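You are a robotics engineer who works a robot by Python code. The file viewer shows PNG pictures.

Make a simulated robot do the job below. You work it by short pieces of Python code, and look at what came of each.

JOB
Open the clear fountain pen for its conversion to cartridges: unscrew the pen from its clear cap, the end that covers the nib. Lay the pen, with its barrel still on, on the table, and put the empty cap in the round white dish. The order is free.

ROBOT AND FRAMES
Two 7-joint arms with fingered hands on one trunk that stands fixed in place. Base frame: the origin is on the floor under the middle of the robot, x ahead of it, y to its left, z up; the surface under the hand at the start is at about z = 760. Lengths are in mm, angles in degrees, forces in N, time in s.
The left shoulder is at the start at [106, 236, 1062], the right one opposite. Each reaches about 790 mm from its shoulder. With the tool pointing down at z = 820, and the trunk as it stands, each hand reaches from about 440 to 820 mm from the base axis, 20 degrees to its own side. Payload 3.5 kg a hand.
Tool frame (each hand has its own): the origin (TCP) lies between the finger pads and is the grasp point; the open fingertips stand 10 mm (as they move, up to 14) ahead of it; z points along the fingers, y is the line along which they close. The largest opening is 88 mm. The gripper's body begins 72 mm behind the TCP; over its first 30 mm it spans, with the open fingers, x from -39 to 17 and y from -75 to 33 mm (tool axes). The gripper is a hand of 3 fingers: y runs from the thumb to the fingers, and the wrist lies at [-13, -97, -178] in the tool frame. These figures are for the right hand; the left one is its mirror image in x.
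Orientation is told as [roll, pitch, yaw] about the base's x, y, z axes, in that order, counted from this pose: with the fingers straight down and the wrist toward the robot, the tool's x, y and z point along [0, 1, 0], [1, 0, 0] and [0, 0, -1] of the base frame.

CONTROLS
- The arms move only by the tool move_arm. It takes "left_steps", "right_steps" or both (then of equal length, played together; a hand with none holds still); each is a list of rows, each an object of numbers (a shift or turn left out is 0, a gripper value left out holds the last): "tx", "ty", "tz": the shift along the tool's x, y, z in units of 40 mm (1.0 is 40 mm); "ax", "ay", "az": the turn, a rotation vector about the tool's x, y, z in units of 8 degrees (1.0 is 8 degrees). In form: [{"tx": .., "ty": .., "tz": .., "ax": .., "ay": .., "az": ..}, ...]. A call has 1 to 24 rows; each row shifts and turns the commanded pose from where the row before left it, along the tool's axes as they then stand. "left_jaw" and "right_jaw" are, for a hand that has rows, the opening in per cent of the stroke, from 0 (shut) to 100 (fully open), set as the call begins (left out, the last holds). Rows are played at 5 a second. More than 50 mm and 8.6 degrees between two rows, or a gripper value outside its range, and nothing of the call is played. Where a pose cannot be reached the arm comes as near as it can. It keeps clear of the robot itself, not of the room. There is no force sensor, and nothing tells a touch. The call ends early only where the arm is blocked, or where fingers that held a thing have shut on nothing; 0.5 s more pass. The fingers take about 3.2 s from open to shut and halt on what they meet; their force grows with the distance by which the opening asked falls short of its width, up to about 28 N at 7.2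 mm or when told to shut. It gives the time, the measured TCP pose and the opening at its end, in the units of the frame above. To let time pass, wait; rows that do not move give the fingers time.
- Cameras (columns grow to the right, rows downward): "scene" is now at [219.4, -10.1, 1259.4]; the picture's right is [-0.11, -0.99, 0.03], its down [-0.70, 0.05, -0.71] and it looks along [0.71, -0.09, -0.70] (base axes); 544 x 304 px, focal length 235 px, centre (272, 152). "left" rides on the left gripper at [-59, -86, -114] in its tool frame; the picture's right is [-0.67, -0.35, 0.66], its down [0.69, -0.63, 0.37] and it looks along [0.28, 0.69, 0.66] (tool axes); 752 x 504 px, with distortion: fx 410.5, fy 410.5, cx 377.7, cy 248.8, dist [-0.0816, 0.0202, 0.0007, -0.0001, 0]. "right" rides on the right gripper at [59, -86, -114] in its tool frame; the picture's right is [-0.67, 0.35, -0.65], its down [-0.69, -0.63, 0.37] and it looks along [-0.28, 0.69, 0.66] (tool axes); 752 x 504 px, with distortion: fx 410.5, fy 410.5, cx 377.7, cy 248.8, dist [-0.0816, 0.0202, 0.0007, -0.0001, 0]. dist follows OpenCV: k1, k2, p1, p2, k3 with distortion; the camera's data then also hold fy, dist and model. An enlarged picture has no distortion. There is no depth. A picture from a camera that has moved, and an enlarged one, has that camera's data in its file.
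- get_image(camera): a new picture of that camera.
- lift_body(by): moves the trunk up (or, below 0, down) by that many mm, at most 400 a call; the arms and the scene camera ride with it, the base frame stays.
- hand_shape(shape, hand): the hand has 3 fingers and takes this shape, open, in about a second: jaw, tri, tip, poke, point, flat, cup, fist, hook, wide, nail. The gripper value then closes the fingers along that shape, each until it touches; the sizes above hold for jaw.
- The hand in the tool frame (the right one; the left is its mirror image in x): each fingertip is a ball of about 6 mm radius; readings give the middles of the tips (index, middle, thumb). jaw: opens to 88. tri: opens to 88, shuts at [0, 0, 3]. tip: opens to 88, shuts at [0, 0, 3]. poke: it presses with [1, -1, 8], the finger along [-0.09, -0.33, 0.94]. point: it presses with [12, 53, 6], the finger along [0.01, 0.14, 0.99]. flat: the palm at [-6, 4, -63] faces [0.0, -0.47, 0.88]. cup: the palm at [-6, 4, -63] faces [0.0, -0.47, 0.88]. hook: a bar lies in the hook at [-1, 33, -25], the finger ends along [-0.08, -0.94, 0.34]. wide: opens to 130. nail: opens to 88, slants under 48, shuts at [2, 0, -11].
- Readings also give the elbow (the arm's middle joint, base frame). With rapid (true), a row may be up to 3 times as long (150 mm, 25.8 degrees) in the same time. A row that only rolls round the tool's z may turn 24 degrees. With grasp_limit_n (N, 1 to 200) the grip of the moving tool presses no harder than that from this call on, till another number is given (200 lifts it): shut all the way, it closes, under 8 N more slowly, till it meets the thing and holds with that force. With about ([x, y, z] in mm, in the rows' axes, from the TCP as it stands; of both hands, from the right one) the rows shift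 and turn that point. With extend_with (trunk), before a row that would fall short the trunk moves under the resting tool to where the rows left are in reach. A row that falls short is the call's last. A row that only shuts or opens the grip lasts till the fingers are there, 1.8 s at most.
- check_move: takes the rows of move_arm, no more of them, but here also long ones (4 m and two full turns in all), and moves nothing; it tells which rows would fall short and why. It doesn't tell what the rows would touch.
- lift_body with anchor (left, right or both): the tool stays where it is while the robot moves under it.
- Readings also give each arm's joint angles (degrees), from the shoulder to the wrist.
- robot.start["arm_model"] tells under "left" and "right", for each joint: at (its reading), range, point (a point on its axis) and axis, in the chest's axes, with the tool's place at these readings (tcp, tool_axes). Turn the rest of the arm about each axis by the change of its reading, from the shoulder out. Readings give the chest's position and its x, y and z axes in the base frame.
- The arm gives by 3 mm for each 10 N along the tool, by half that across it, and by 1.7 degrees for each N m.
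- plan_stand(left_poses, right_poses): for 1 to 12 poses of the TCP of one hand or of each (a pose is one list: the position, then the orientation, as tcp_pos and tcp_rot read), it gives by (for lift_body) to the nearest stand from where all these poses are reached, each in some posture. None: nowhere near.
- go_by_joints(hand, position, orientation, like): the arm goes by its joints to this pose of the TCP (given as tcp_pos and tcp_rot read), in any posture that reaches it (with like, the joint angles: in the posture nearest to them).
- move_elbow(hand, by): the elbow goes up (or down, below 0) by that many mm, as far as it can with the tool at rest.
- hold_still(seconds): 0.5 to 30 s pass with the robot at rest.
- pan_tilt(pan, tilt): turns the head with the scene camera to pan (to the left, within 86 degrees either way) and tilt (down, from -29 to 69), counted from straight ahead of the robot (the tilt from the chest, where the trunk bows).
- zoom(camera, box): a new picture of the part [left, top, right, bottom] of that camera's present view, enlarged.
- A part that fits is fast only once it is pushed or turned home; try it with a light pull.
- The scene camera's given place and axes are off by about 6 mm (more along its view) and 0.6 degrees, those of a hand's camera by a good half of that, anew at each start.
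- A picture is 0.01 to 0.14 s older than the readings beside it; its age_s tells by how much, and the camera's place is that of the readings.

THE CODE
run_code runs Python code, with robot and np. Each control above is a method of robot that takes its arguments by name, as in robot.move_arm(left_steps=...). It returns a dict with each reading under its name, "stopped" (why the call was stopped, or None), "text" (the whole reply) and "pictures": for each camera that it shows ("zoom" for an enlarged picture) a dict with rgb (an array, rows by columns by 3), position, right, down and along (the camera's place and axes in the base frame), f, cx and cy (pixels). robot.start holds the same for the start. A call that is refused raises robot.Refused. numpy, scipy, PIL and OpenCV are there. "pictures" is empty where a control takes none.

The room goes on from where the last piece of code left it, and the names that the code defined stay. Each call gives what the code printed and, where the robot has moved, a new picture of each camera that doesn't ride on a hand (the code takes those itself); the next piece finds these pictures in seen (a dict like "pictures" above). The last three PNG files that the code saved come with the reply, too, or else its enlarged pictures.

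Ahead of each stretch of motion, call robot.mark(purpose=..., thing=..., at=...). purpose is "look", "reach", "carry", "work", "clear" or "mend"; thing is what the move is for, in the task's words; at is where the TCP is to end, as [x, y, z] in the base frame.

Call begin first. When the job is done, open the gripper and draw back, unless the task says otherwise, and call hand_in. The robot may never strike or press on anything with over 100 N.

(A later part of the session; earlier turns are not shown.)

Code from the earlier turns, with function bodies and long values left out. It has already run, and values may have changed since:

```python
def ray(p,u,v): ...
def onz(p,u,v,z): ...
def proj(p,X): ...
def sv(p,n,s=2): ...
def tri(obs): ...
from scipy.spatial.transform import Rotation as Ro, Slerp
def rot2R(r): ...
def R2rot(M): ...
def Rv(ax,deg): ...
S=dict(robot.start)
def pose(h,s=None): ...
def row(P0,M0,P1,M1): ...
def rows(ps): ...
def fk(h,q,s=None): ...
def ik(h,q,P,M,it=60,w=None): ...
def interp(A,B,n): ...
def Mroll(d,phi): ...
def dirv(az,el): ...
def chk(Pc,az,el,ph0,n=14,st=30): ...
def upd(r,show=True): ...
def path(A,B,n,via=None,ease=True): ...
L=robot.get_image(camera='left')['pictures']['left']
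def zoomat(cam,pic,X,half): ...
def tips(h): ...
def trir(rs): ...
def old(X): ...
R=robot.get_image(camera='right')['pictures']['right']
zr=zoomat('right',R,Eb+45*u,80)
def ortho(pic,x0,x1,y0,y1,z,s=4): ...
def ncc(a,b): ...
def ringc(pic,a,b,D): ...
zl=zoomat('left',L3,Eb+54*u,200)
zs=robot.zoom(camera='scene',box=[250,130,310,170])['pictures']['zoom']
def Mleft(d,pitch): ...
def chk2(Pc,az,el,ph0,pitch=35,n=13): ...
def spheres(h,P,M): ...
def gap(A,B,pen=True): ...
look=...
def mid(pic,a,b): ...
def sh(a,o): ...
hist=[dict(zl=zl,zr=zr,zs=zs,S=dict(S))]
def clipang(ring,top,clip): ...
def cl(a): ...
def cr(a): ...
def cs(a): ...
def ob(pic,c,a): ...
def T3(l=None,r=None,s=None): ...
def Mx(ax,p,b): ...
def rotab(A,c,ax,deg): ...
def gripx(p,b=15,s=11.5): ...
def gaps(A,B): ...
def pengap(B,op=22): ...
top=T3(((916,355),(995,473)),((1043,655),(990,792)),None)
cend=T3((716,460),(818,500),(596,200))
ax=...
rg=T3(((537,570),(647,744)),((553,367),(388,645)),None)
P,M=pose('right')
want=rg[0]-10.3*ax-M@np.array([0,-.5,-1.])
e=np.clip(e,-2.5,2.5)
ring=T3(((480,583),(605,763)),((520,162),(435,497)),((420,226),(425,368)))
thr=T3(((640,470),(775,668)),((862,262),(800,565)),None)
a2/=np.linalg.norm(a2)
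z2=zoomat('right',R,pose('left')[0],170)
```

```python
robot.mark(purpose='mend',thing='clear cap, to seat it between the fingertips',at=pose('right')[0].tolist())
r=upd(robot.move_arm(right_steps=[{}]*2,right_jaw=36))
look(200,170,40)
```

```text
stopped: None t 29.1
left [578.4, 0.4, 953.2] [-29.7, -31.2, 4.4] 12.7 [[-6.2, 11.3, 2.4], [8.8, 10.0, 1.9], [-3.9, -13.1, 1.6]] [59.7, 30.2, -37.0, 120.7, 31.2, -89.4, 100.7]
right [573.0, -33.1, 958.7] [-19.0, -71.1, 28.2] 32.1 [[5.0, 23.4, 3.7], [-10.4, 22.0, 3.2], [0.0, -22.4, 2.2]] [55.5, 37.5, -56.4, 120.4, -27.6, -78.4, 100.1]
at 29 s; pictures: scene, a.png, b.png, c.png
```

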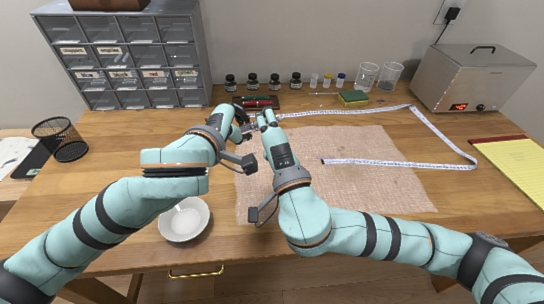

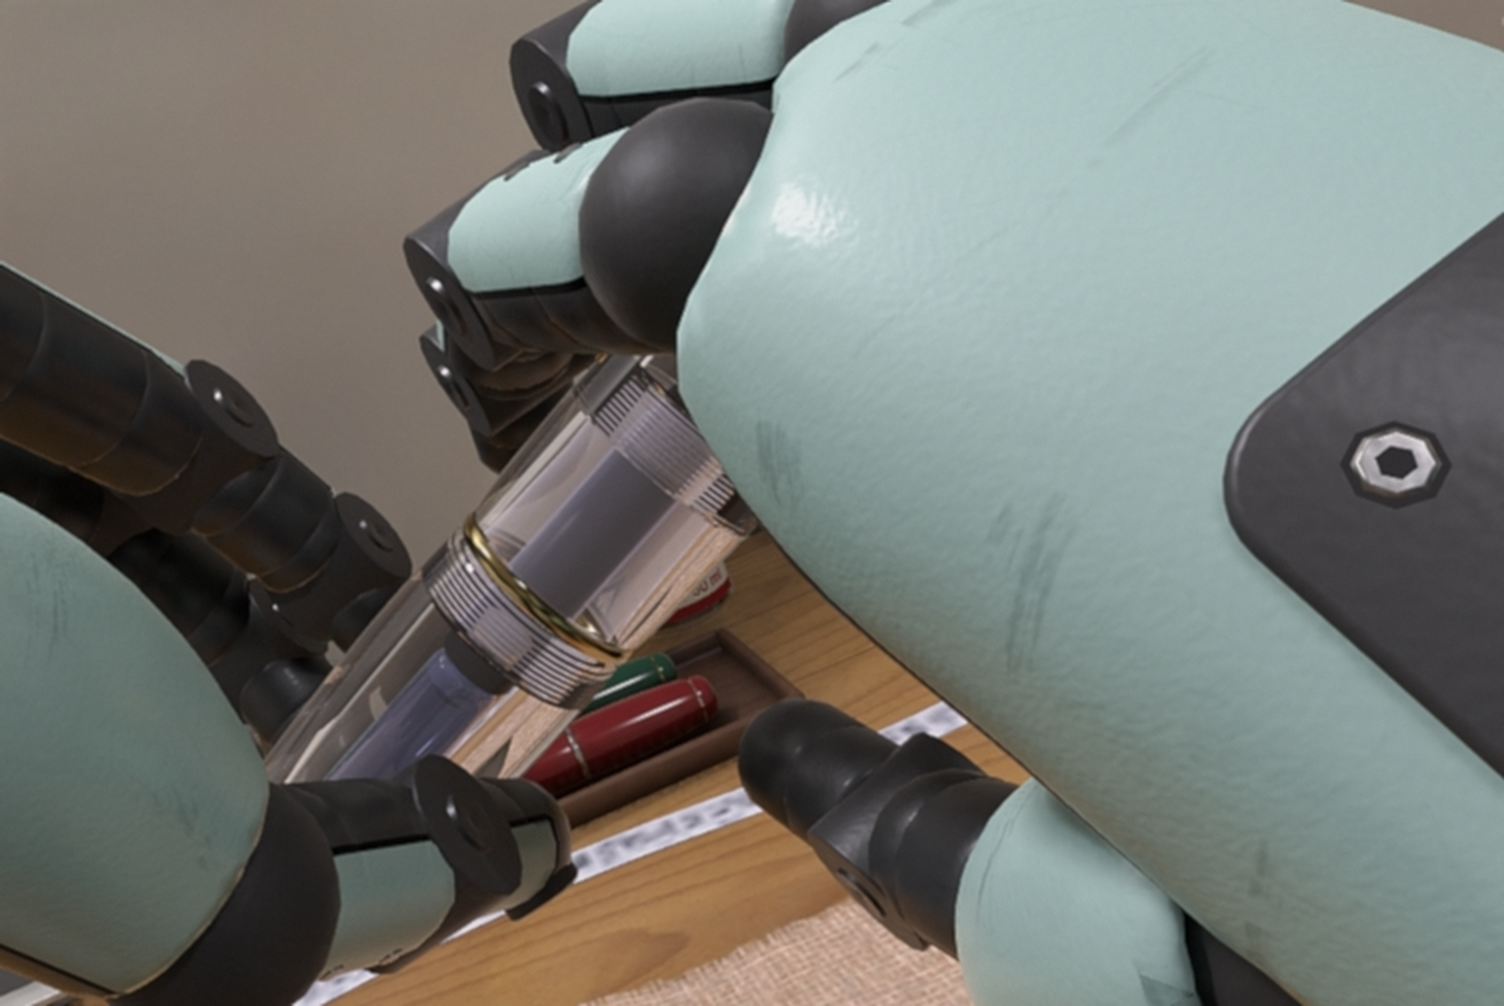

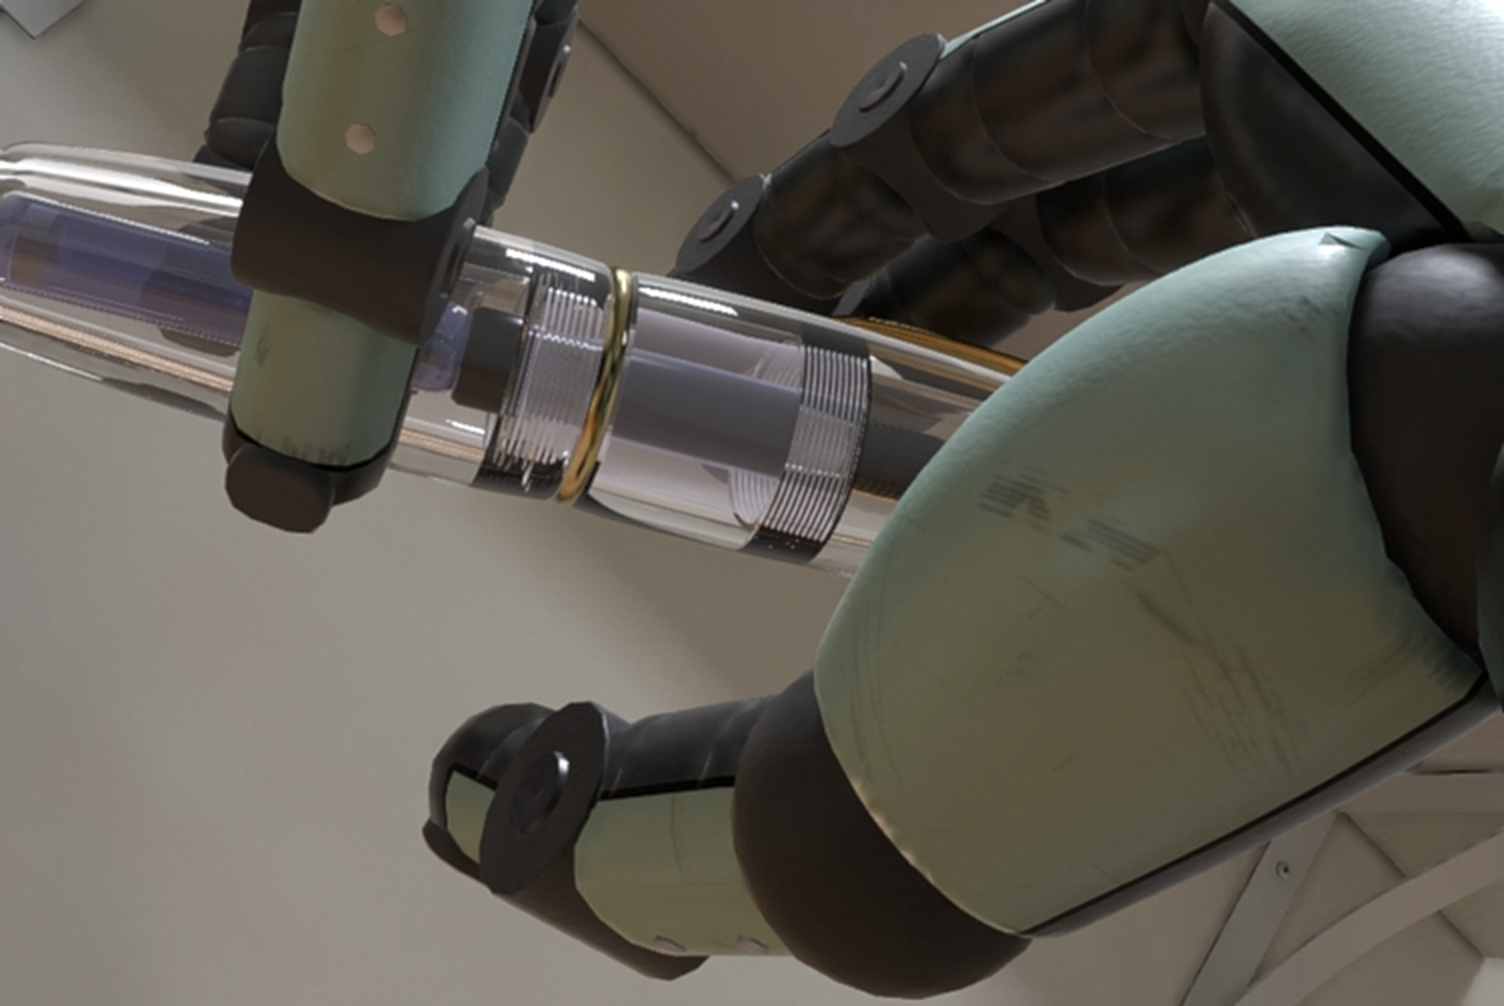

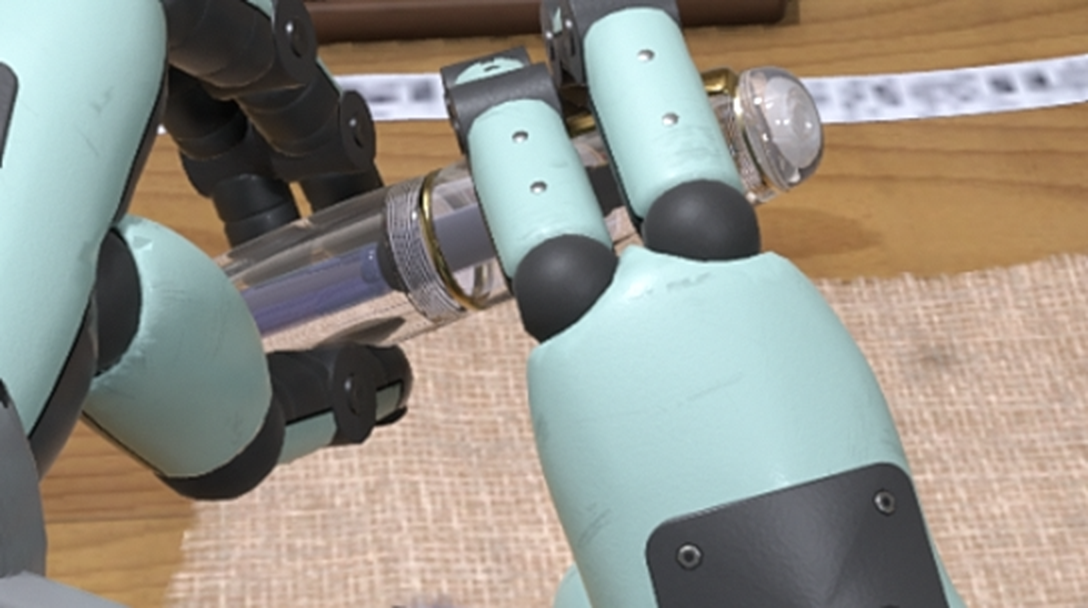

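```python
hist.append(dict(zl=zl,zr=zr,zs=zs,S=dict(S)))
for nm,pic in(('zl',zl),('zr',zr),('zs',zs)):
    print(nm,pic['f'],'L',[(proj(pic,t)*2).round() for t in tips('left')],'R',[(proj(pic,t)*2).round() for t in tips('right')])
ring=T3(((472,516),(625,657)),((621,268),(564,502)),((436,171),(490,304)))
thr=T3(None,((866,336),(812,562)),None) if 0 else T3(((577,385),(745,535)),((806,312),(752,550)),None)
for nm,X in(('ring',ring),('thr',thr)):
    print(nm,X,[pose(h)[1].T@(X[0]-pose(h)[0]) for h in('left','right')])
a2=ring[0]-thr[0];print(np.linalg.norm(a2));a2/=np.linalg.norm(a2);print(a2,[pose(h)[1].T@a2 for h in('left','right')])
print(proj(zs,ring[0]-55*a2)*2,cs((797,122)))
z2=zoomat('right',R,pose('left')[0],150);sv(z2,'c.png')
z1=zoomat('left',L,pose('left')[0],150);sv(z1,'b.png')
```

```text
zl 734.6 L [array([442., 675.]), array([350., 771.]), array([516., 867.])] R [array([548., 456.]), array([681., 389.]), array([841., 817.])]
zr 882.7 L [array([356., 369.]), array([195., 316.]), array([297., 415.])] R [array([652., 359.]), array([758., 474.]), array([493., 801.])]
zs 1597.9 L [array([323., 296.]), array([234., 329.]), array([325., 456.])] R [array([449., 210.]), array([555., 195.]), array([541., 489.])]
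ring (array([570.11, -18.96, 967.36]), [1.5, 0.8, 0.8]) [array([-24.72,  -1.01,  -5.66]), array([13.43,  9.53, -3.46])]
thr (array([567.92, -32.87, 975.65]), [1.3, 1.3]) [array([-40.97,   0.51,  -6.5 ]), array([-0.67, 14.62, -9.95])]
16.336377018488676
[ 0.13  0.85 -0.51] [array([ 0.99, -0.09,  0.05]), array([ 0.86, -0.31,  0.4 ])]
[760.7  191.17] (756.9899843505477, 218.2741001564945)
at 29 s; pictures: c.png, b.png
```

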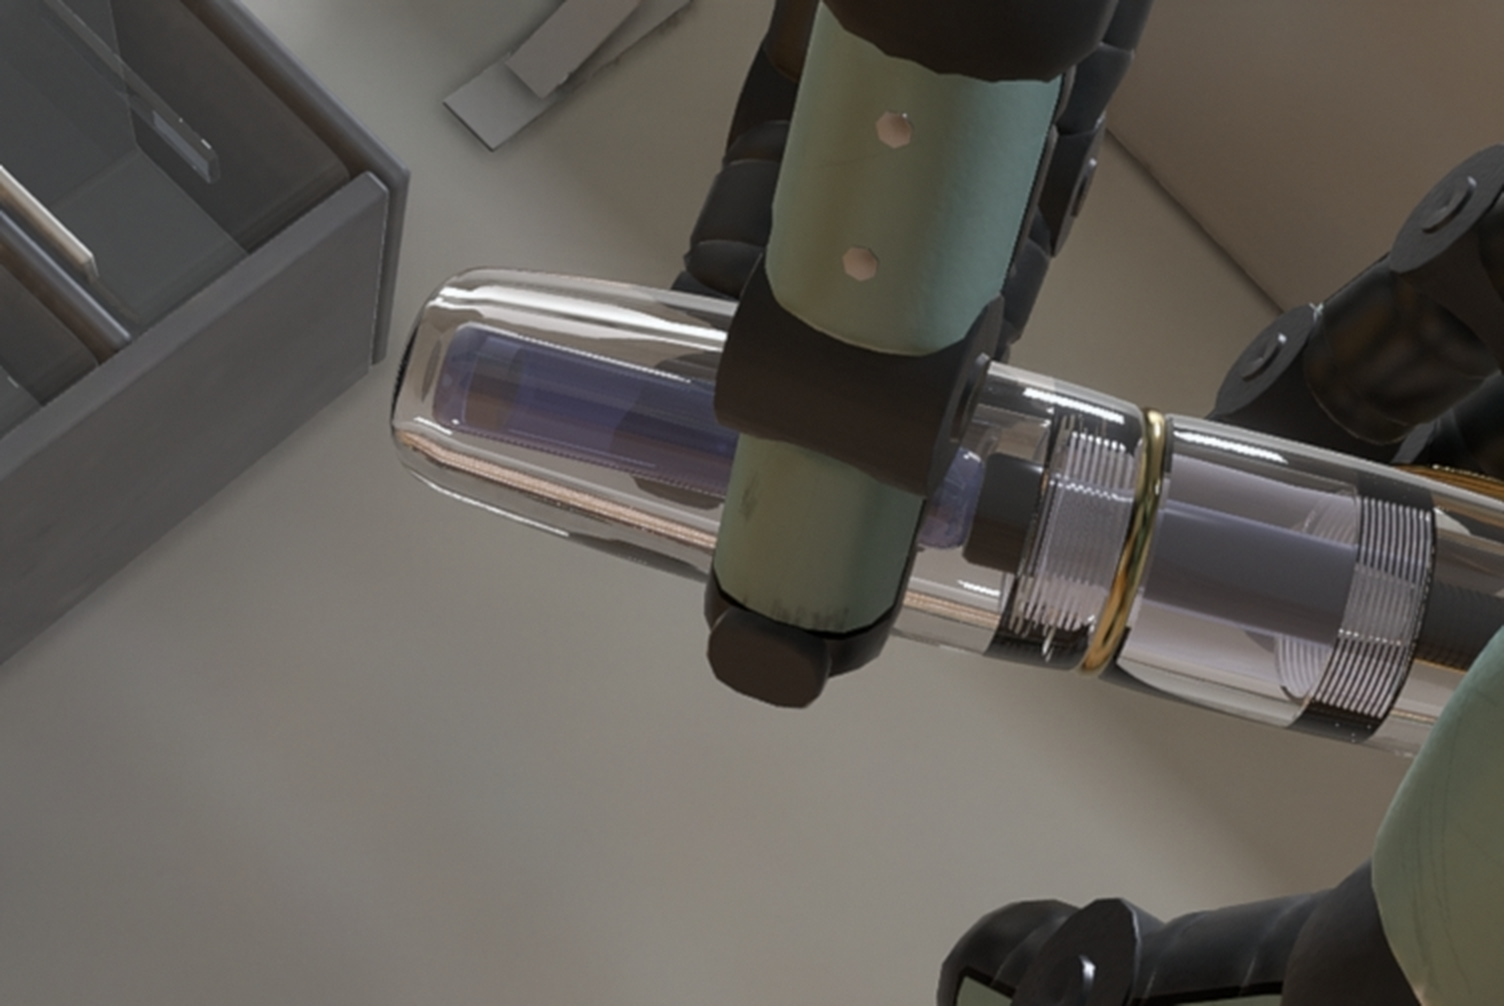

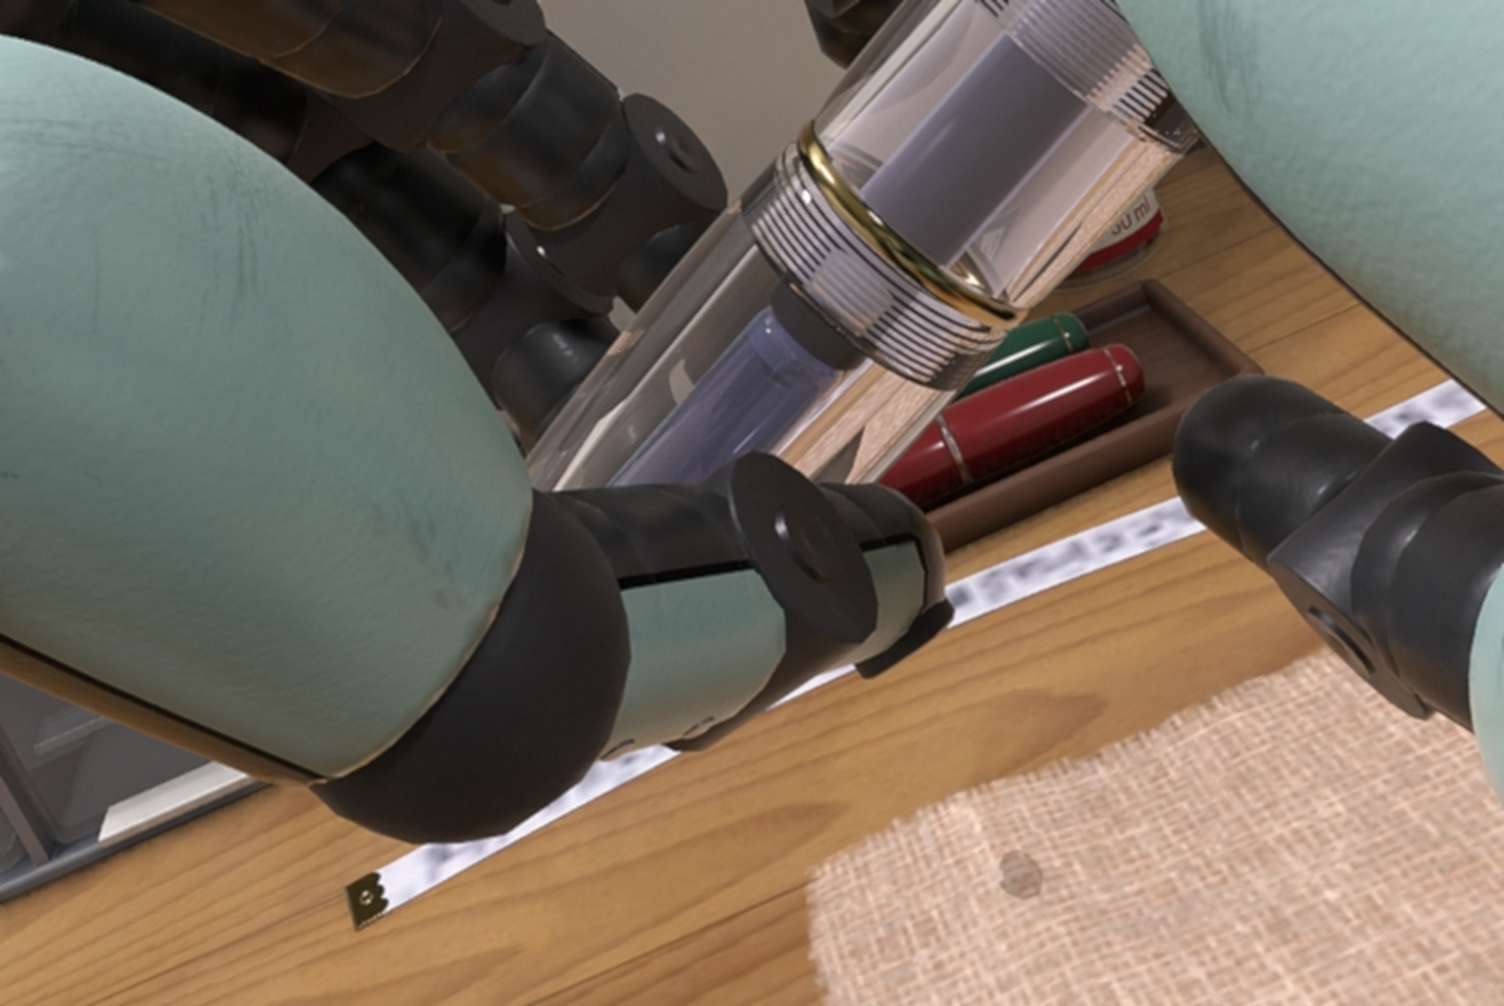

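```python
Pl_,Ml_=pose('left')
ax=Ml_@np.array([.997,-.065,.05]);ax/=np.linalg.norm(ax);print(ax)
A=pose('right');Mk=Mroll(ax,-73);pre=(ring[0]-80*ax,Mk)
pr=path(A,pre,14,via=[A[0]+A[1]@np.array([-4,22,-45.]),pre[0]-12*ax-22*A[1][:,2]])
def fingap(B,op=21):
    f=np.array([[5,op+6,3],[-9,op+6,3],[0,-op-6,3],[5,op+13,-15],[-10,op+13,-15],[0,-op-14,-15]]);b=B[0]+f@B[1].T
    pts=ring[0]-np.outer(np.arange(-45,50,5),ax)
    return round(np.linalg.norm(b[:,None]-pts[None],axis=2).min()-17)
print([gaps(pose('left'),b)[:2]+(fingap(b),) for b in pr])
c=robot.check_move(right_steps=rows(pr)+[dict(tz=1.0)]+[dict(az=-5)]*9);print(c['text'])
c=robot.check_move(right_steps=rows(pr))
if 'every row' in c['text'] and min(min(gaps(pose('left'),b)[:2]) for b in pr)>=9 and min(fingap(b) for b in pr[1:])>=fingap(pr[0]):
    robot.mark(purpose='mend',thing='clear cap, to grip it anew with its clip between the fingers',at=(ring[0]-36*ax).tolist())
    r=upd(robot.move_arm(right_steps=rows(pr),right_jaw=48));print(pre[0],S['right_elbow'])
    look(240,150,45)
```

```text
[ 0.16  0.86 -0.49]
[(11, 27, -1), (15, 27, 1), (24, 30, 0), (32, 36, 2), (40, 44, 4), (49, 52, 8), (56, 61, 12), (63, 73, 17), (70, 86, 21), (77, 96, 24), (82, 101, 27), (85, 105, 28), (86, 108, 28), (83, 111, 26), (80, 113, 25)]
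every row is in reach
right fingertips at the last pose, as now bent (base frame): [[569.0, -40.0, 1006.0], [583.0, -45.0, 1002.0], [557.0, -61.0, 968.0]]
stopped: stopped in row 8 (left hand): the held thing left the tool; the commanded pose is now the measured one t 31.0
left [577.1, -1.2, 952.4] [-29.7, -31.2, 4.4] 2.6 [[-3.4, 0.6, 1.5], [9.6, 4.3, 1.8], [2.8, -0.3, -2.1]] [59.6, 30.2, -37.0, 120.6, 31.1, -89.2, 100.7]
right [544.0, -70.3, 1001.0] [5.4, -62.4, 36.2] 41.1 [[4.8, 27.4, 3.1], [-11.0, 26.5, 3.0], [0.4, -28.2, 2.5]] [57.3, 66.8, -47.5, 129.8, -16.5, -35.4, 108.9]
[ 557.5   -87.41 1006.81] [278.7, -473.8, 982.0]
at 32 s; pictures: scene, a.png, b.png, c.png
```

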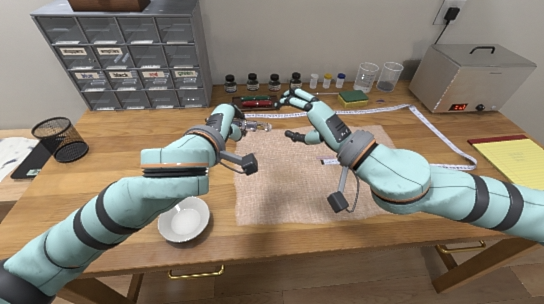

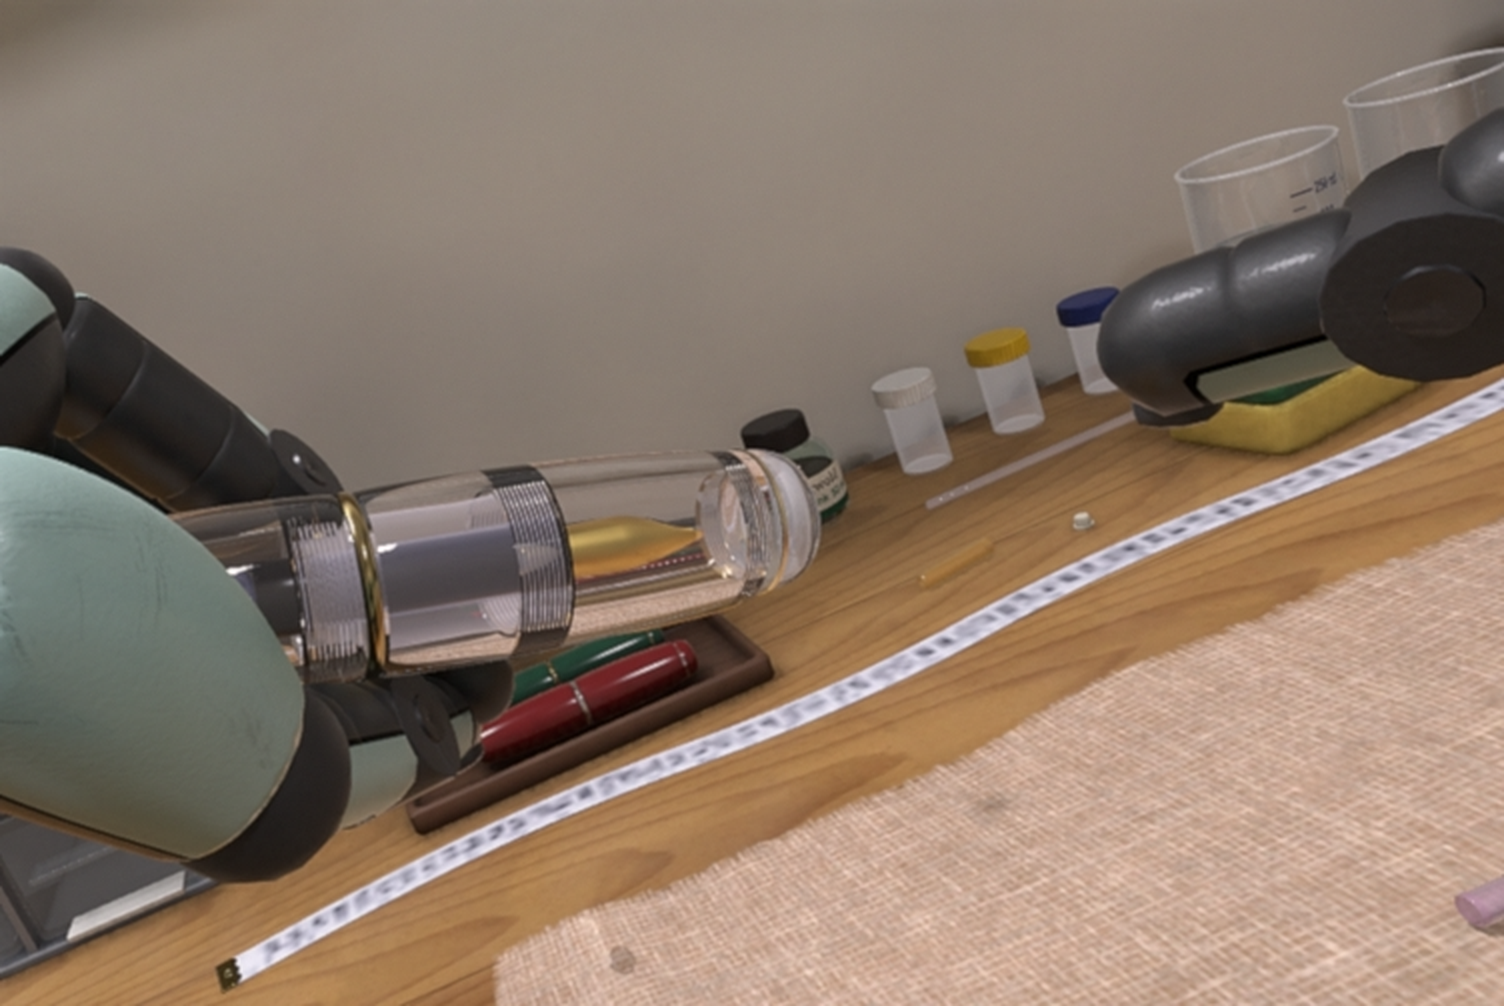

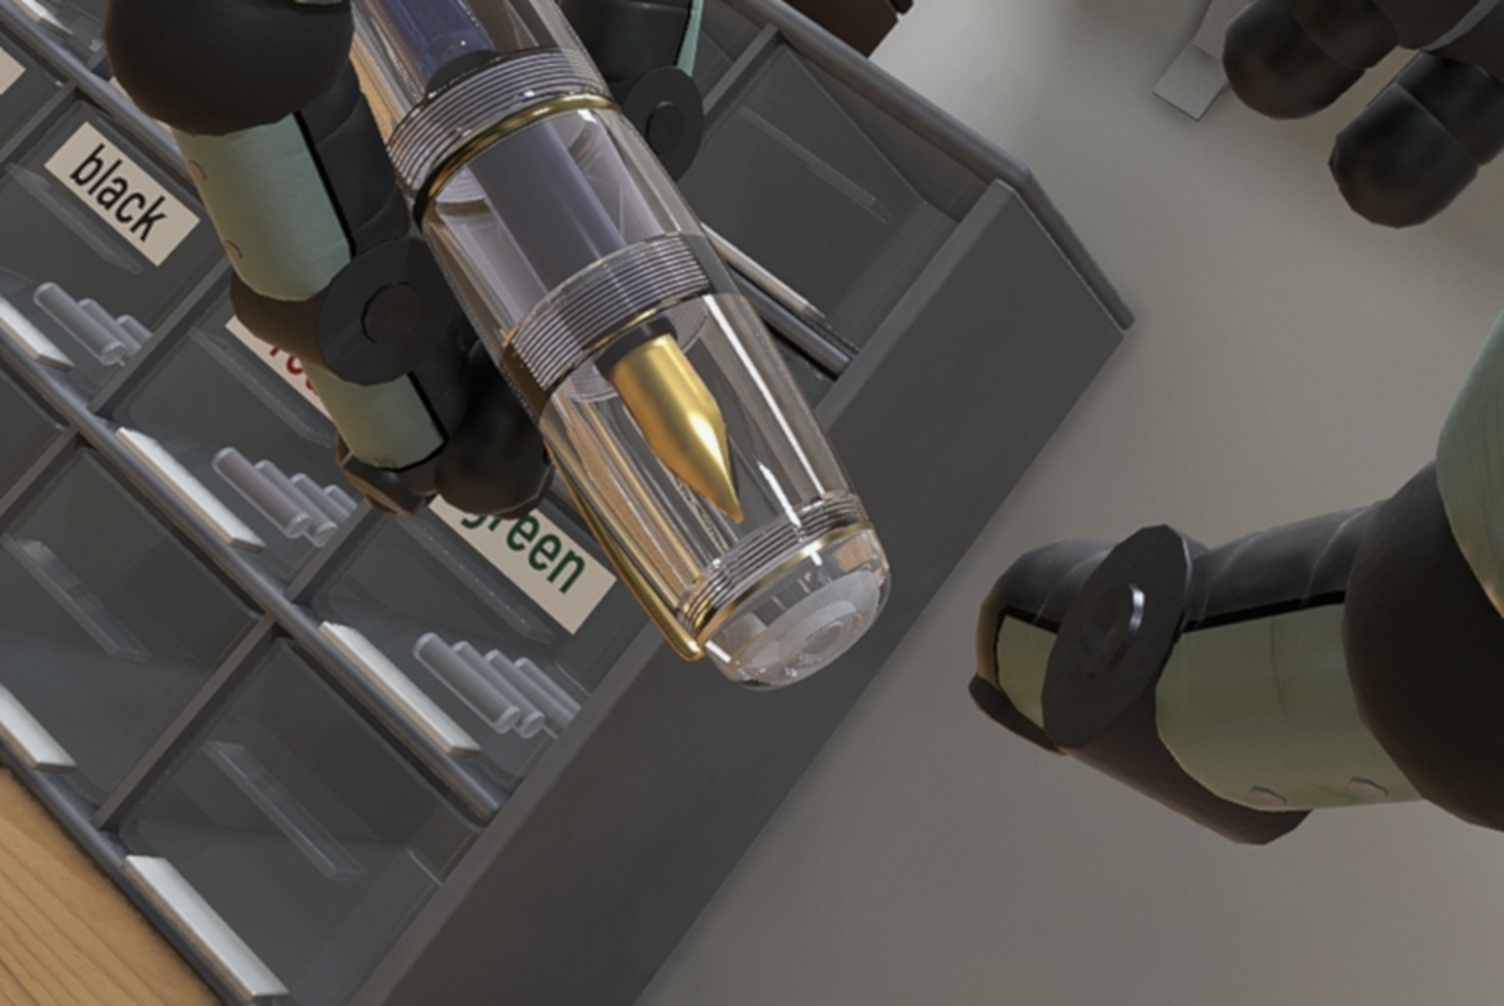

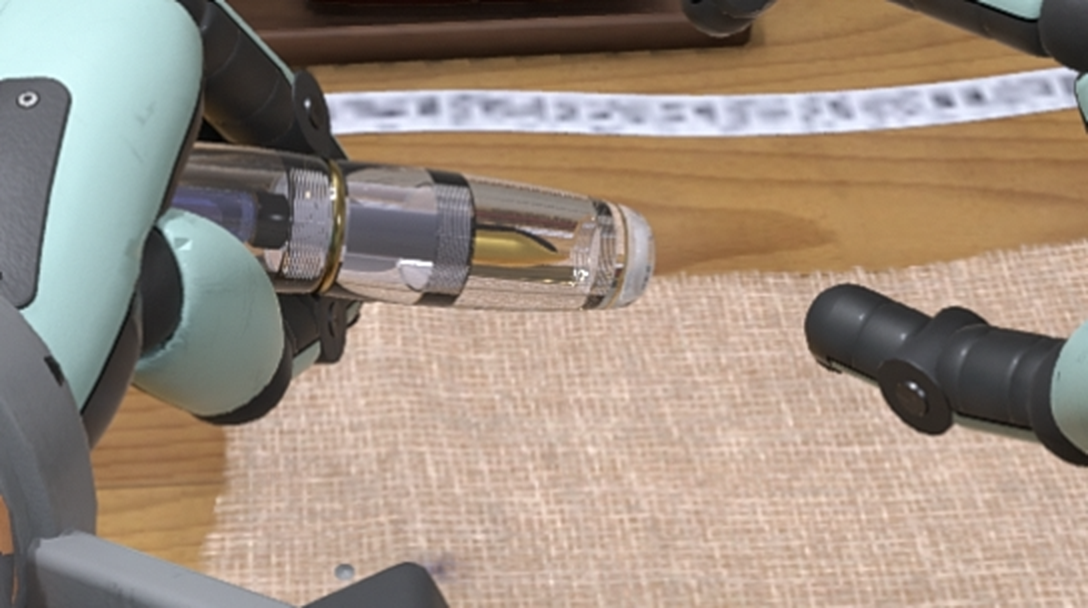

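```python
hist.append(dict(zl=zl,zr=zr,zs=zs,S=dict(S)))
Pl_,Ml_=pose('left')
ring=T3(((343,493),(375,678)),((612,100),(418,220)),((333,160),(322,293)))
top=T3(((748,450),(762,597)),((868,522),(700,648)),((617,202),(604,310)))
end=T3((818,515),(812,642),(653,262))
def rep():
    global ax
    for nm,X in(('ring',ring),('top',top)):
        print(nm,X,[pose(h)[1].T@(X[0]-pose(h)[0]) for h in('left','right')])
    ax=ring[0]-top[0];print(np.linalg.norm(ax));ax/=np.linalg.norm(ax);print(ax,[pose(h)[1].T@ax for h in('left','right')])
rep();print(end)
for ph in range(0,360,20):
    X=top[0]+11*Mroll(ax,ph)[:,1]+ax*.5;print(ph,(proj(zr,X)*2).round(),(proj(zl,X)*2).round(),end='; ')
print('\nclip seen at',cr((695,655)))
look(300,260,45)
```

```text
ring (array([561.42,   1.57, 977.72]), [0.7, 0.8, 0.4]) [array([-11.24,  -0.08, -27.72]), array([41.77,  5.55, 65.08])]
top (array([569.28, -43.42, 962.8 ]), [1.0, 1.5, 0.7]) [array([-43.28,  -4.05,   7.87]), array([  2.04, -17.05,  50.26])]
48.05288733963581
[-0.16  0.94  0.31] [array([ 0.67,  0.08, -0.74]), array([0.83, 0.47, 0.31])]
(array([568.  , -50.03, 961.23]), [0.8, 0.7, 0.2])
0 [786. 591.] [720. 524.]; 20 [749. 616.] [724. 554.]; 40 [713. 637.] [733. 583.]; 60 [680. 653.] [746. 608.]; 80 [655. 662.] [762. 625.]; 100 [642. 660.] [779. 634.]; 120 [642. 649.] [796. 631.]; 140 [657. 630.] [810. 616.]; 160 [686. 603.] [819. 591.]; 180 [723. 575.] [822. 559.]; 200 [765. 547.] [817. 524.]; 220 [804. 525.] [806. 491.]; 240 [836. 510.] [790. 465.]; 260 [858. 505.] [772. 450.]; 280 [866. 510.] [755. 446.]; 300 [862. 522.] [739. 453.]; 320 [845. 542.] [728. 470.]; 340 [819. 565.] [721. 495.]; 
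clip seen at (686.54, 655)
at 32 s; pictures: a.png, b.png, c.png
```

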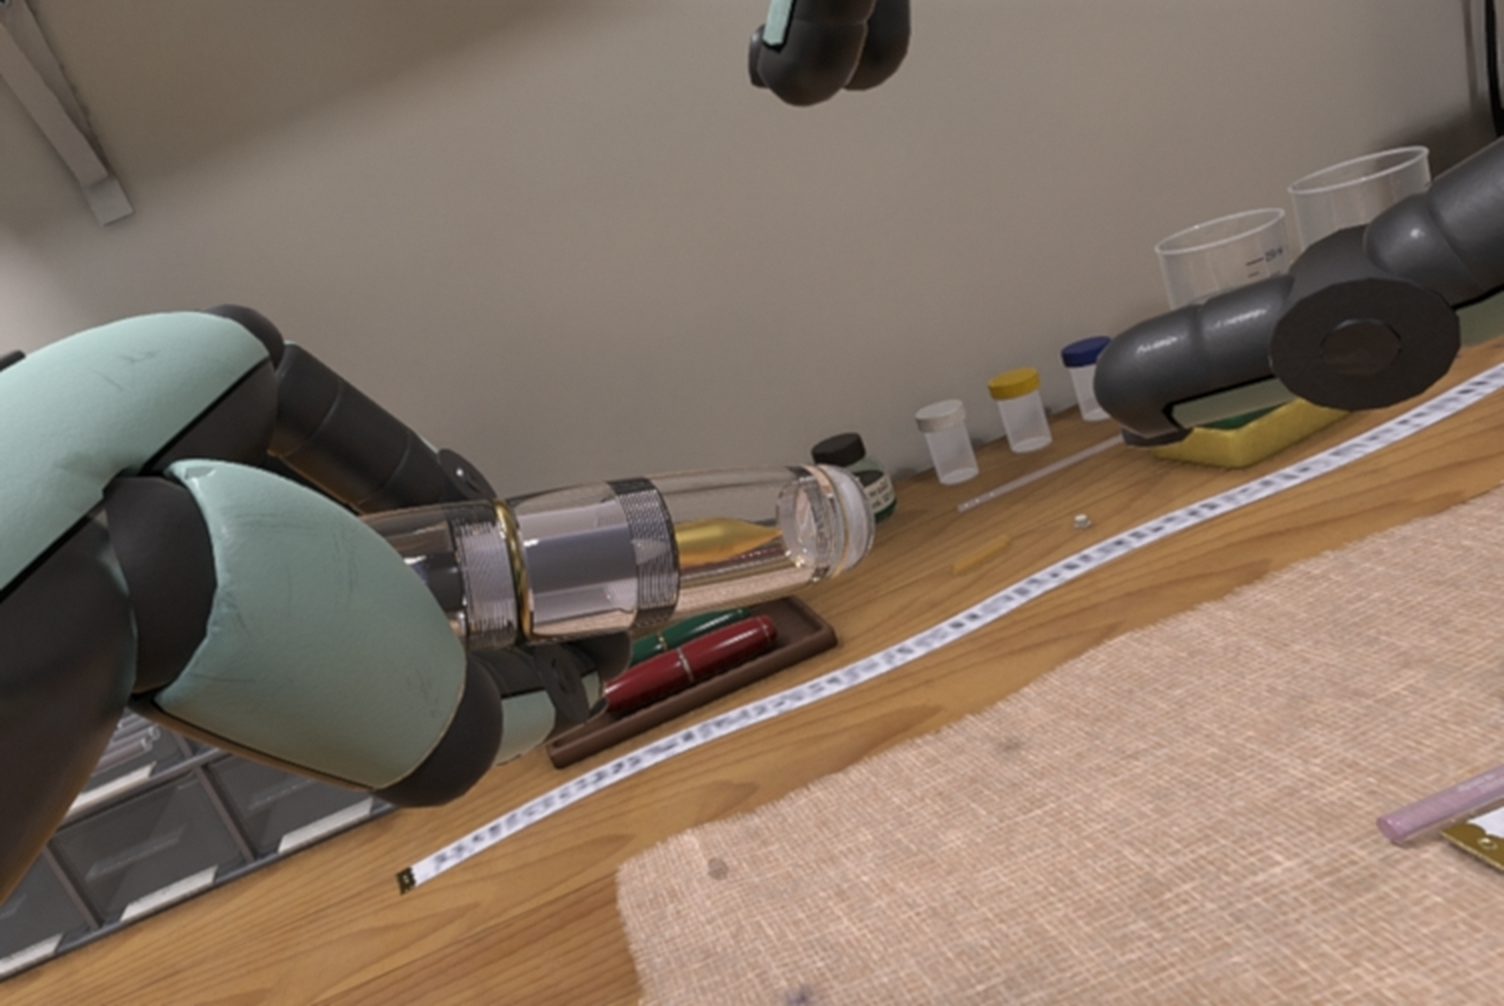

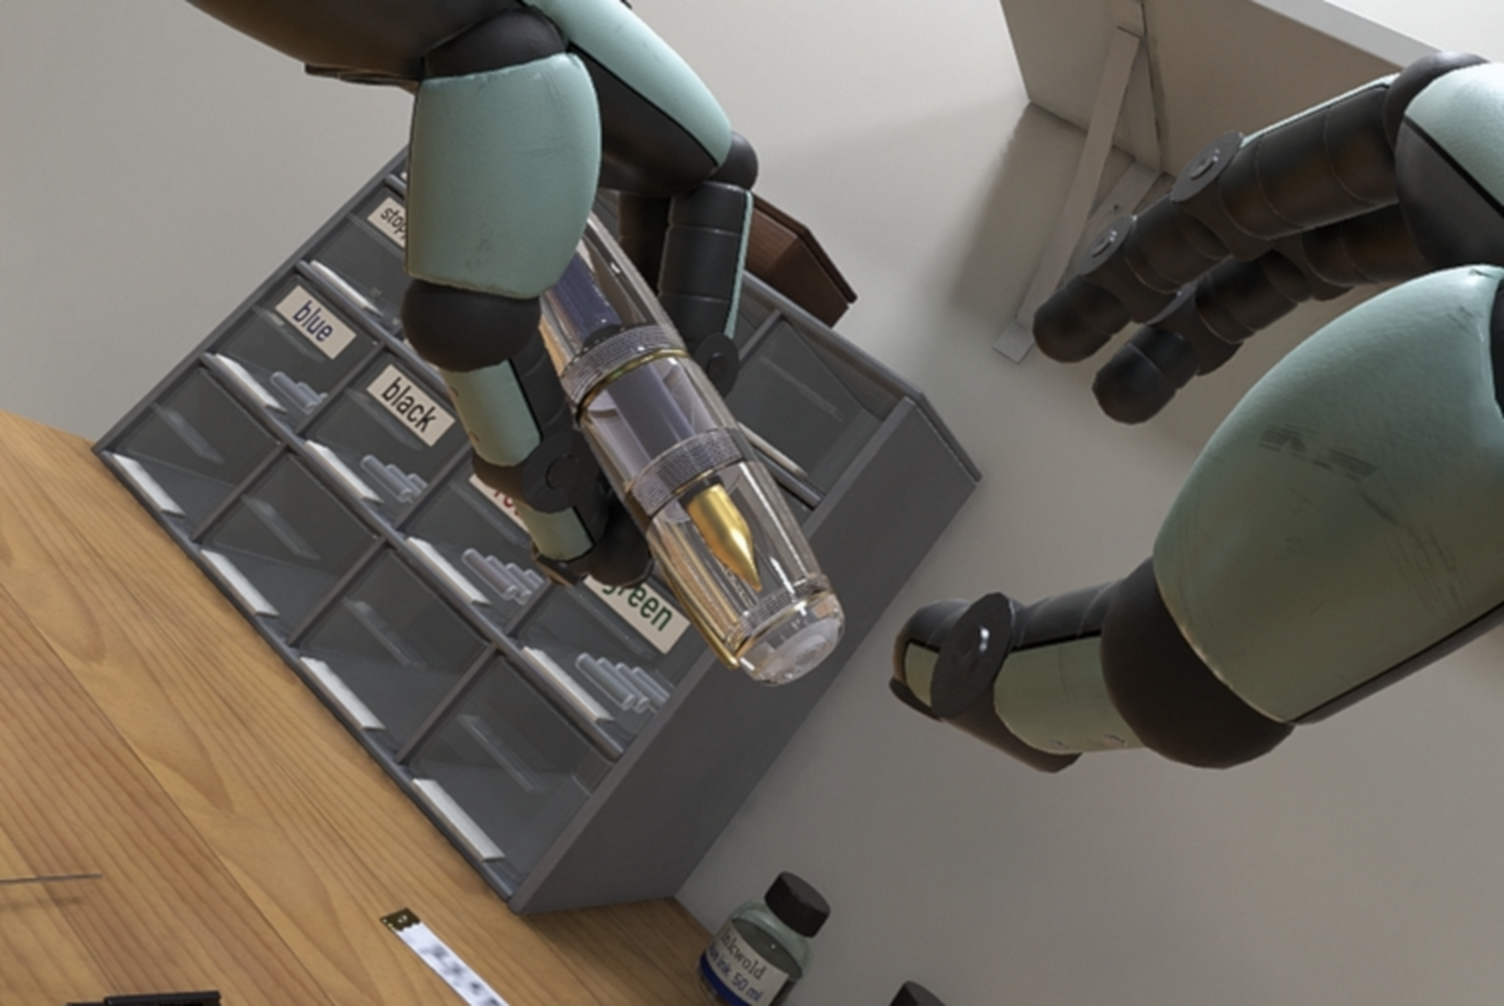

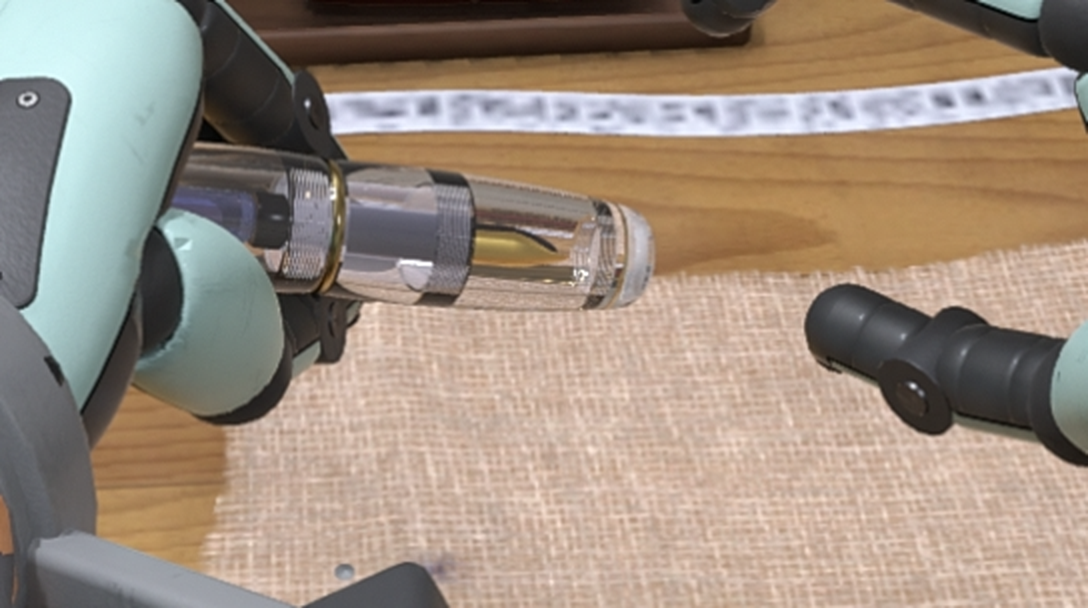

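```python
A=pose('right');Mk=Mroll(ax,58);pre=(top[0]-34*ax,Mk)
ang=np.degrees(Ro.from_matrix(A[1].T@Mk).magnitude());n=int(np.ceil(ang/8.3))+1;print(ang,n)
pr=path(A,pre,n,via=[A[0]+[-3,-35,-3],pre[0]-35*ax])
print([gaps(pose('left'),b)[:2]+(fingap(b),) for b in pr])
q=S['right_joint angles']
for i,b in enumerate(pr):
    q,e=ik('right',q,*b)
    if i%3==0:print(q.round(0),round(e,3))
c=robot.check_move(right_steps=rows(pr)+[dict(tz=1.1)]);print(c['text'])
if 'every row' in c['text'] and min(min(gaps(pose('left'),b)[:2]) for b in pr)>=15 and min(fingap(b) for b in pr[1:])>=15:
    robot.mark(purpose='mend',thing='clear cap, to secure the pen that slipped in the left hand',at=(top[0]+9*ax).tolist())
    r=upd(robot.move_arm(right_steps=rows(pr),right_jaw=42));print(pre[0],S['right_elbow'])
    look(240,170,45)
```

```text
147.5693683512825 19
[(65, 73, 33), (68, 74, 35), (73, 76, 40), (76, 81, 44), (78, 86, 45), (78, 93, 44), (78, 101, 42), (77, 110, 41), (76, 114, 40), (76, 118, 40), (75, 121, 39), (73, 124, 40), (72, 126, 40), (71, 129, 40), (69, 130, 39), (66, 132, 38), (63, 131, 35), (59, 129, 31), (54, 126, 28), (51, 124, 26)]
[ 57.  66. -48. 129. -17. -35. 109.] 0.0
[ 60.  71. -48. 128.   0. -32. 116.] 0.0
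[ 66.  76. -53. 124.  20. -23. 122.] 0.0
[ 81.  79. -72. 117.  41.  -9. 122.] 0.0
[ 111.   75. -112.  107.   48.   16.  133.] 0.0
[ 118.   66. -128.   98.   41.   38.  155.] 0.0
[ 121.   56. -139.   91.   42.   59.  168.] 0.0
every row is in reach
right fingertips at the last pose, as now bent (base frame): [[584.0, -19.0, 948.0], [571.0, -20.0, 940.0], [554.0, -41.0, 989.0]]
stopped: None t 35.9
left [576.6, -0.8, 952.5] [-29.7, -31.2, 4.5] 0.1 [[-4.4, 0.7, 1.9], [9.9, 3.0, 2.8], [2.7, 0.5, -0.3]] [59.5, 30.2, -37.1, 120.7, 31.0, -89.2, 100.7]
right [574.8, -75.2, 951.6] [121.4, 53.8, 36.1] 37.1 [[5.7, 23.9, 4.8], [-10.2, 24.5, 2.8], [-0.2, -24.7, 1.7]] [119.6, 57.3, -136.8, 91.6, 40.2, 58.9, 172.4]
[574.85 -75.26 952.23] [355.5, -375.5, 1172.4]
at 36 s; pictures: scene, a.png, b.png, c.png
```

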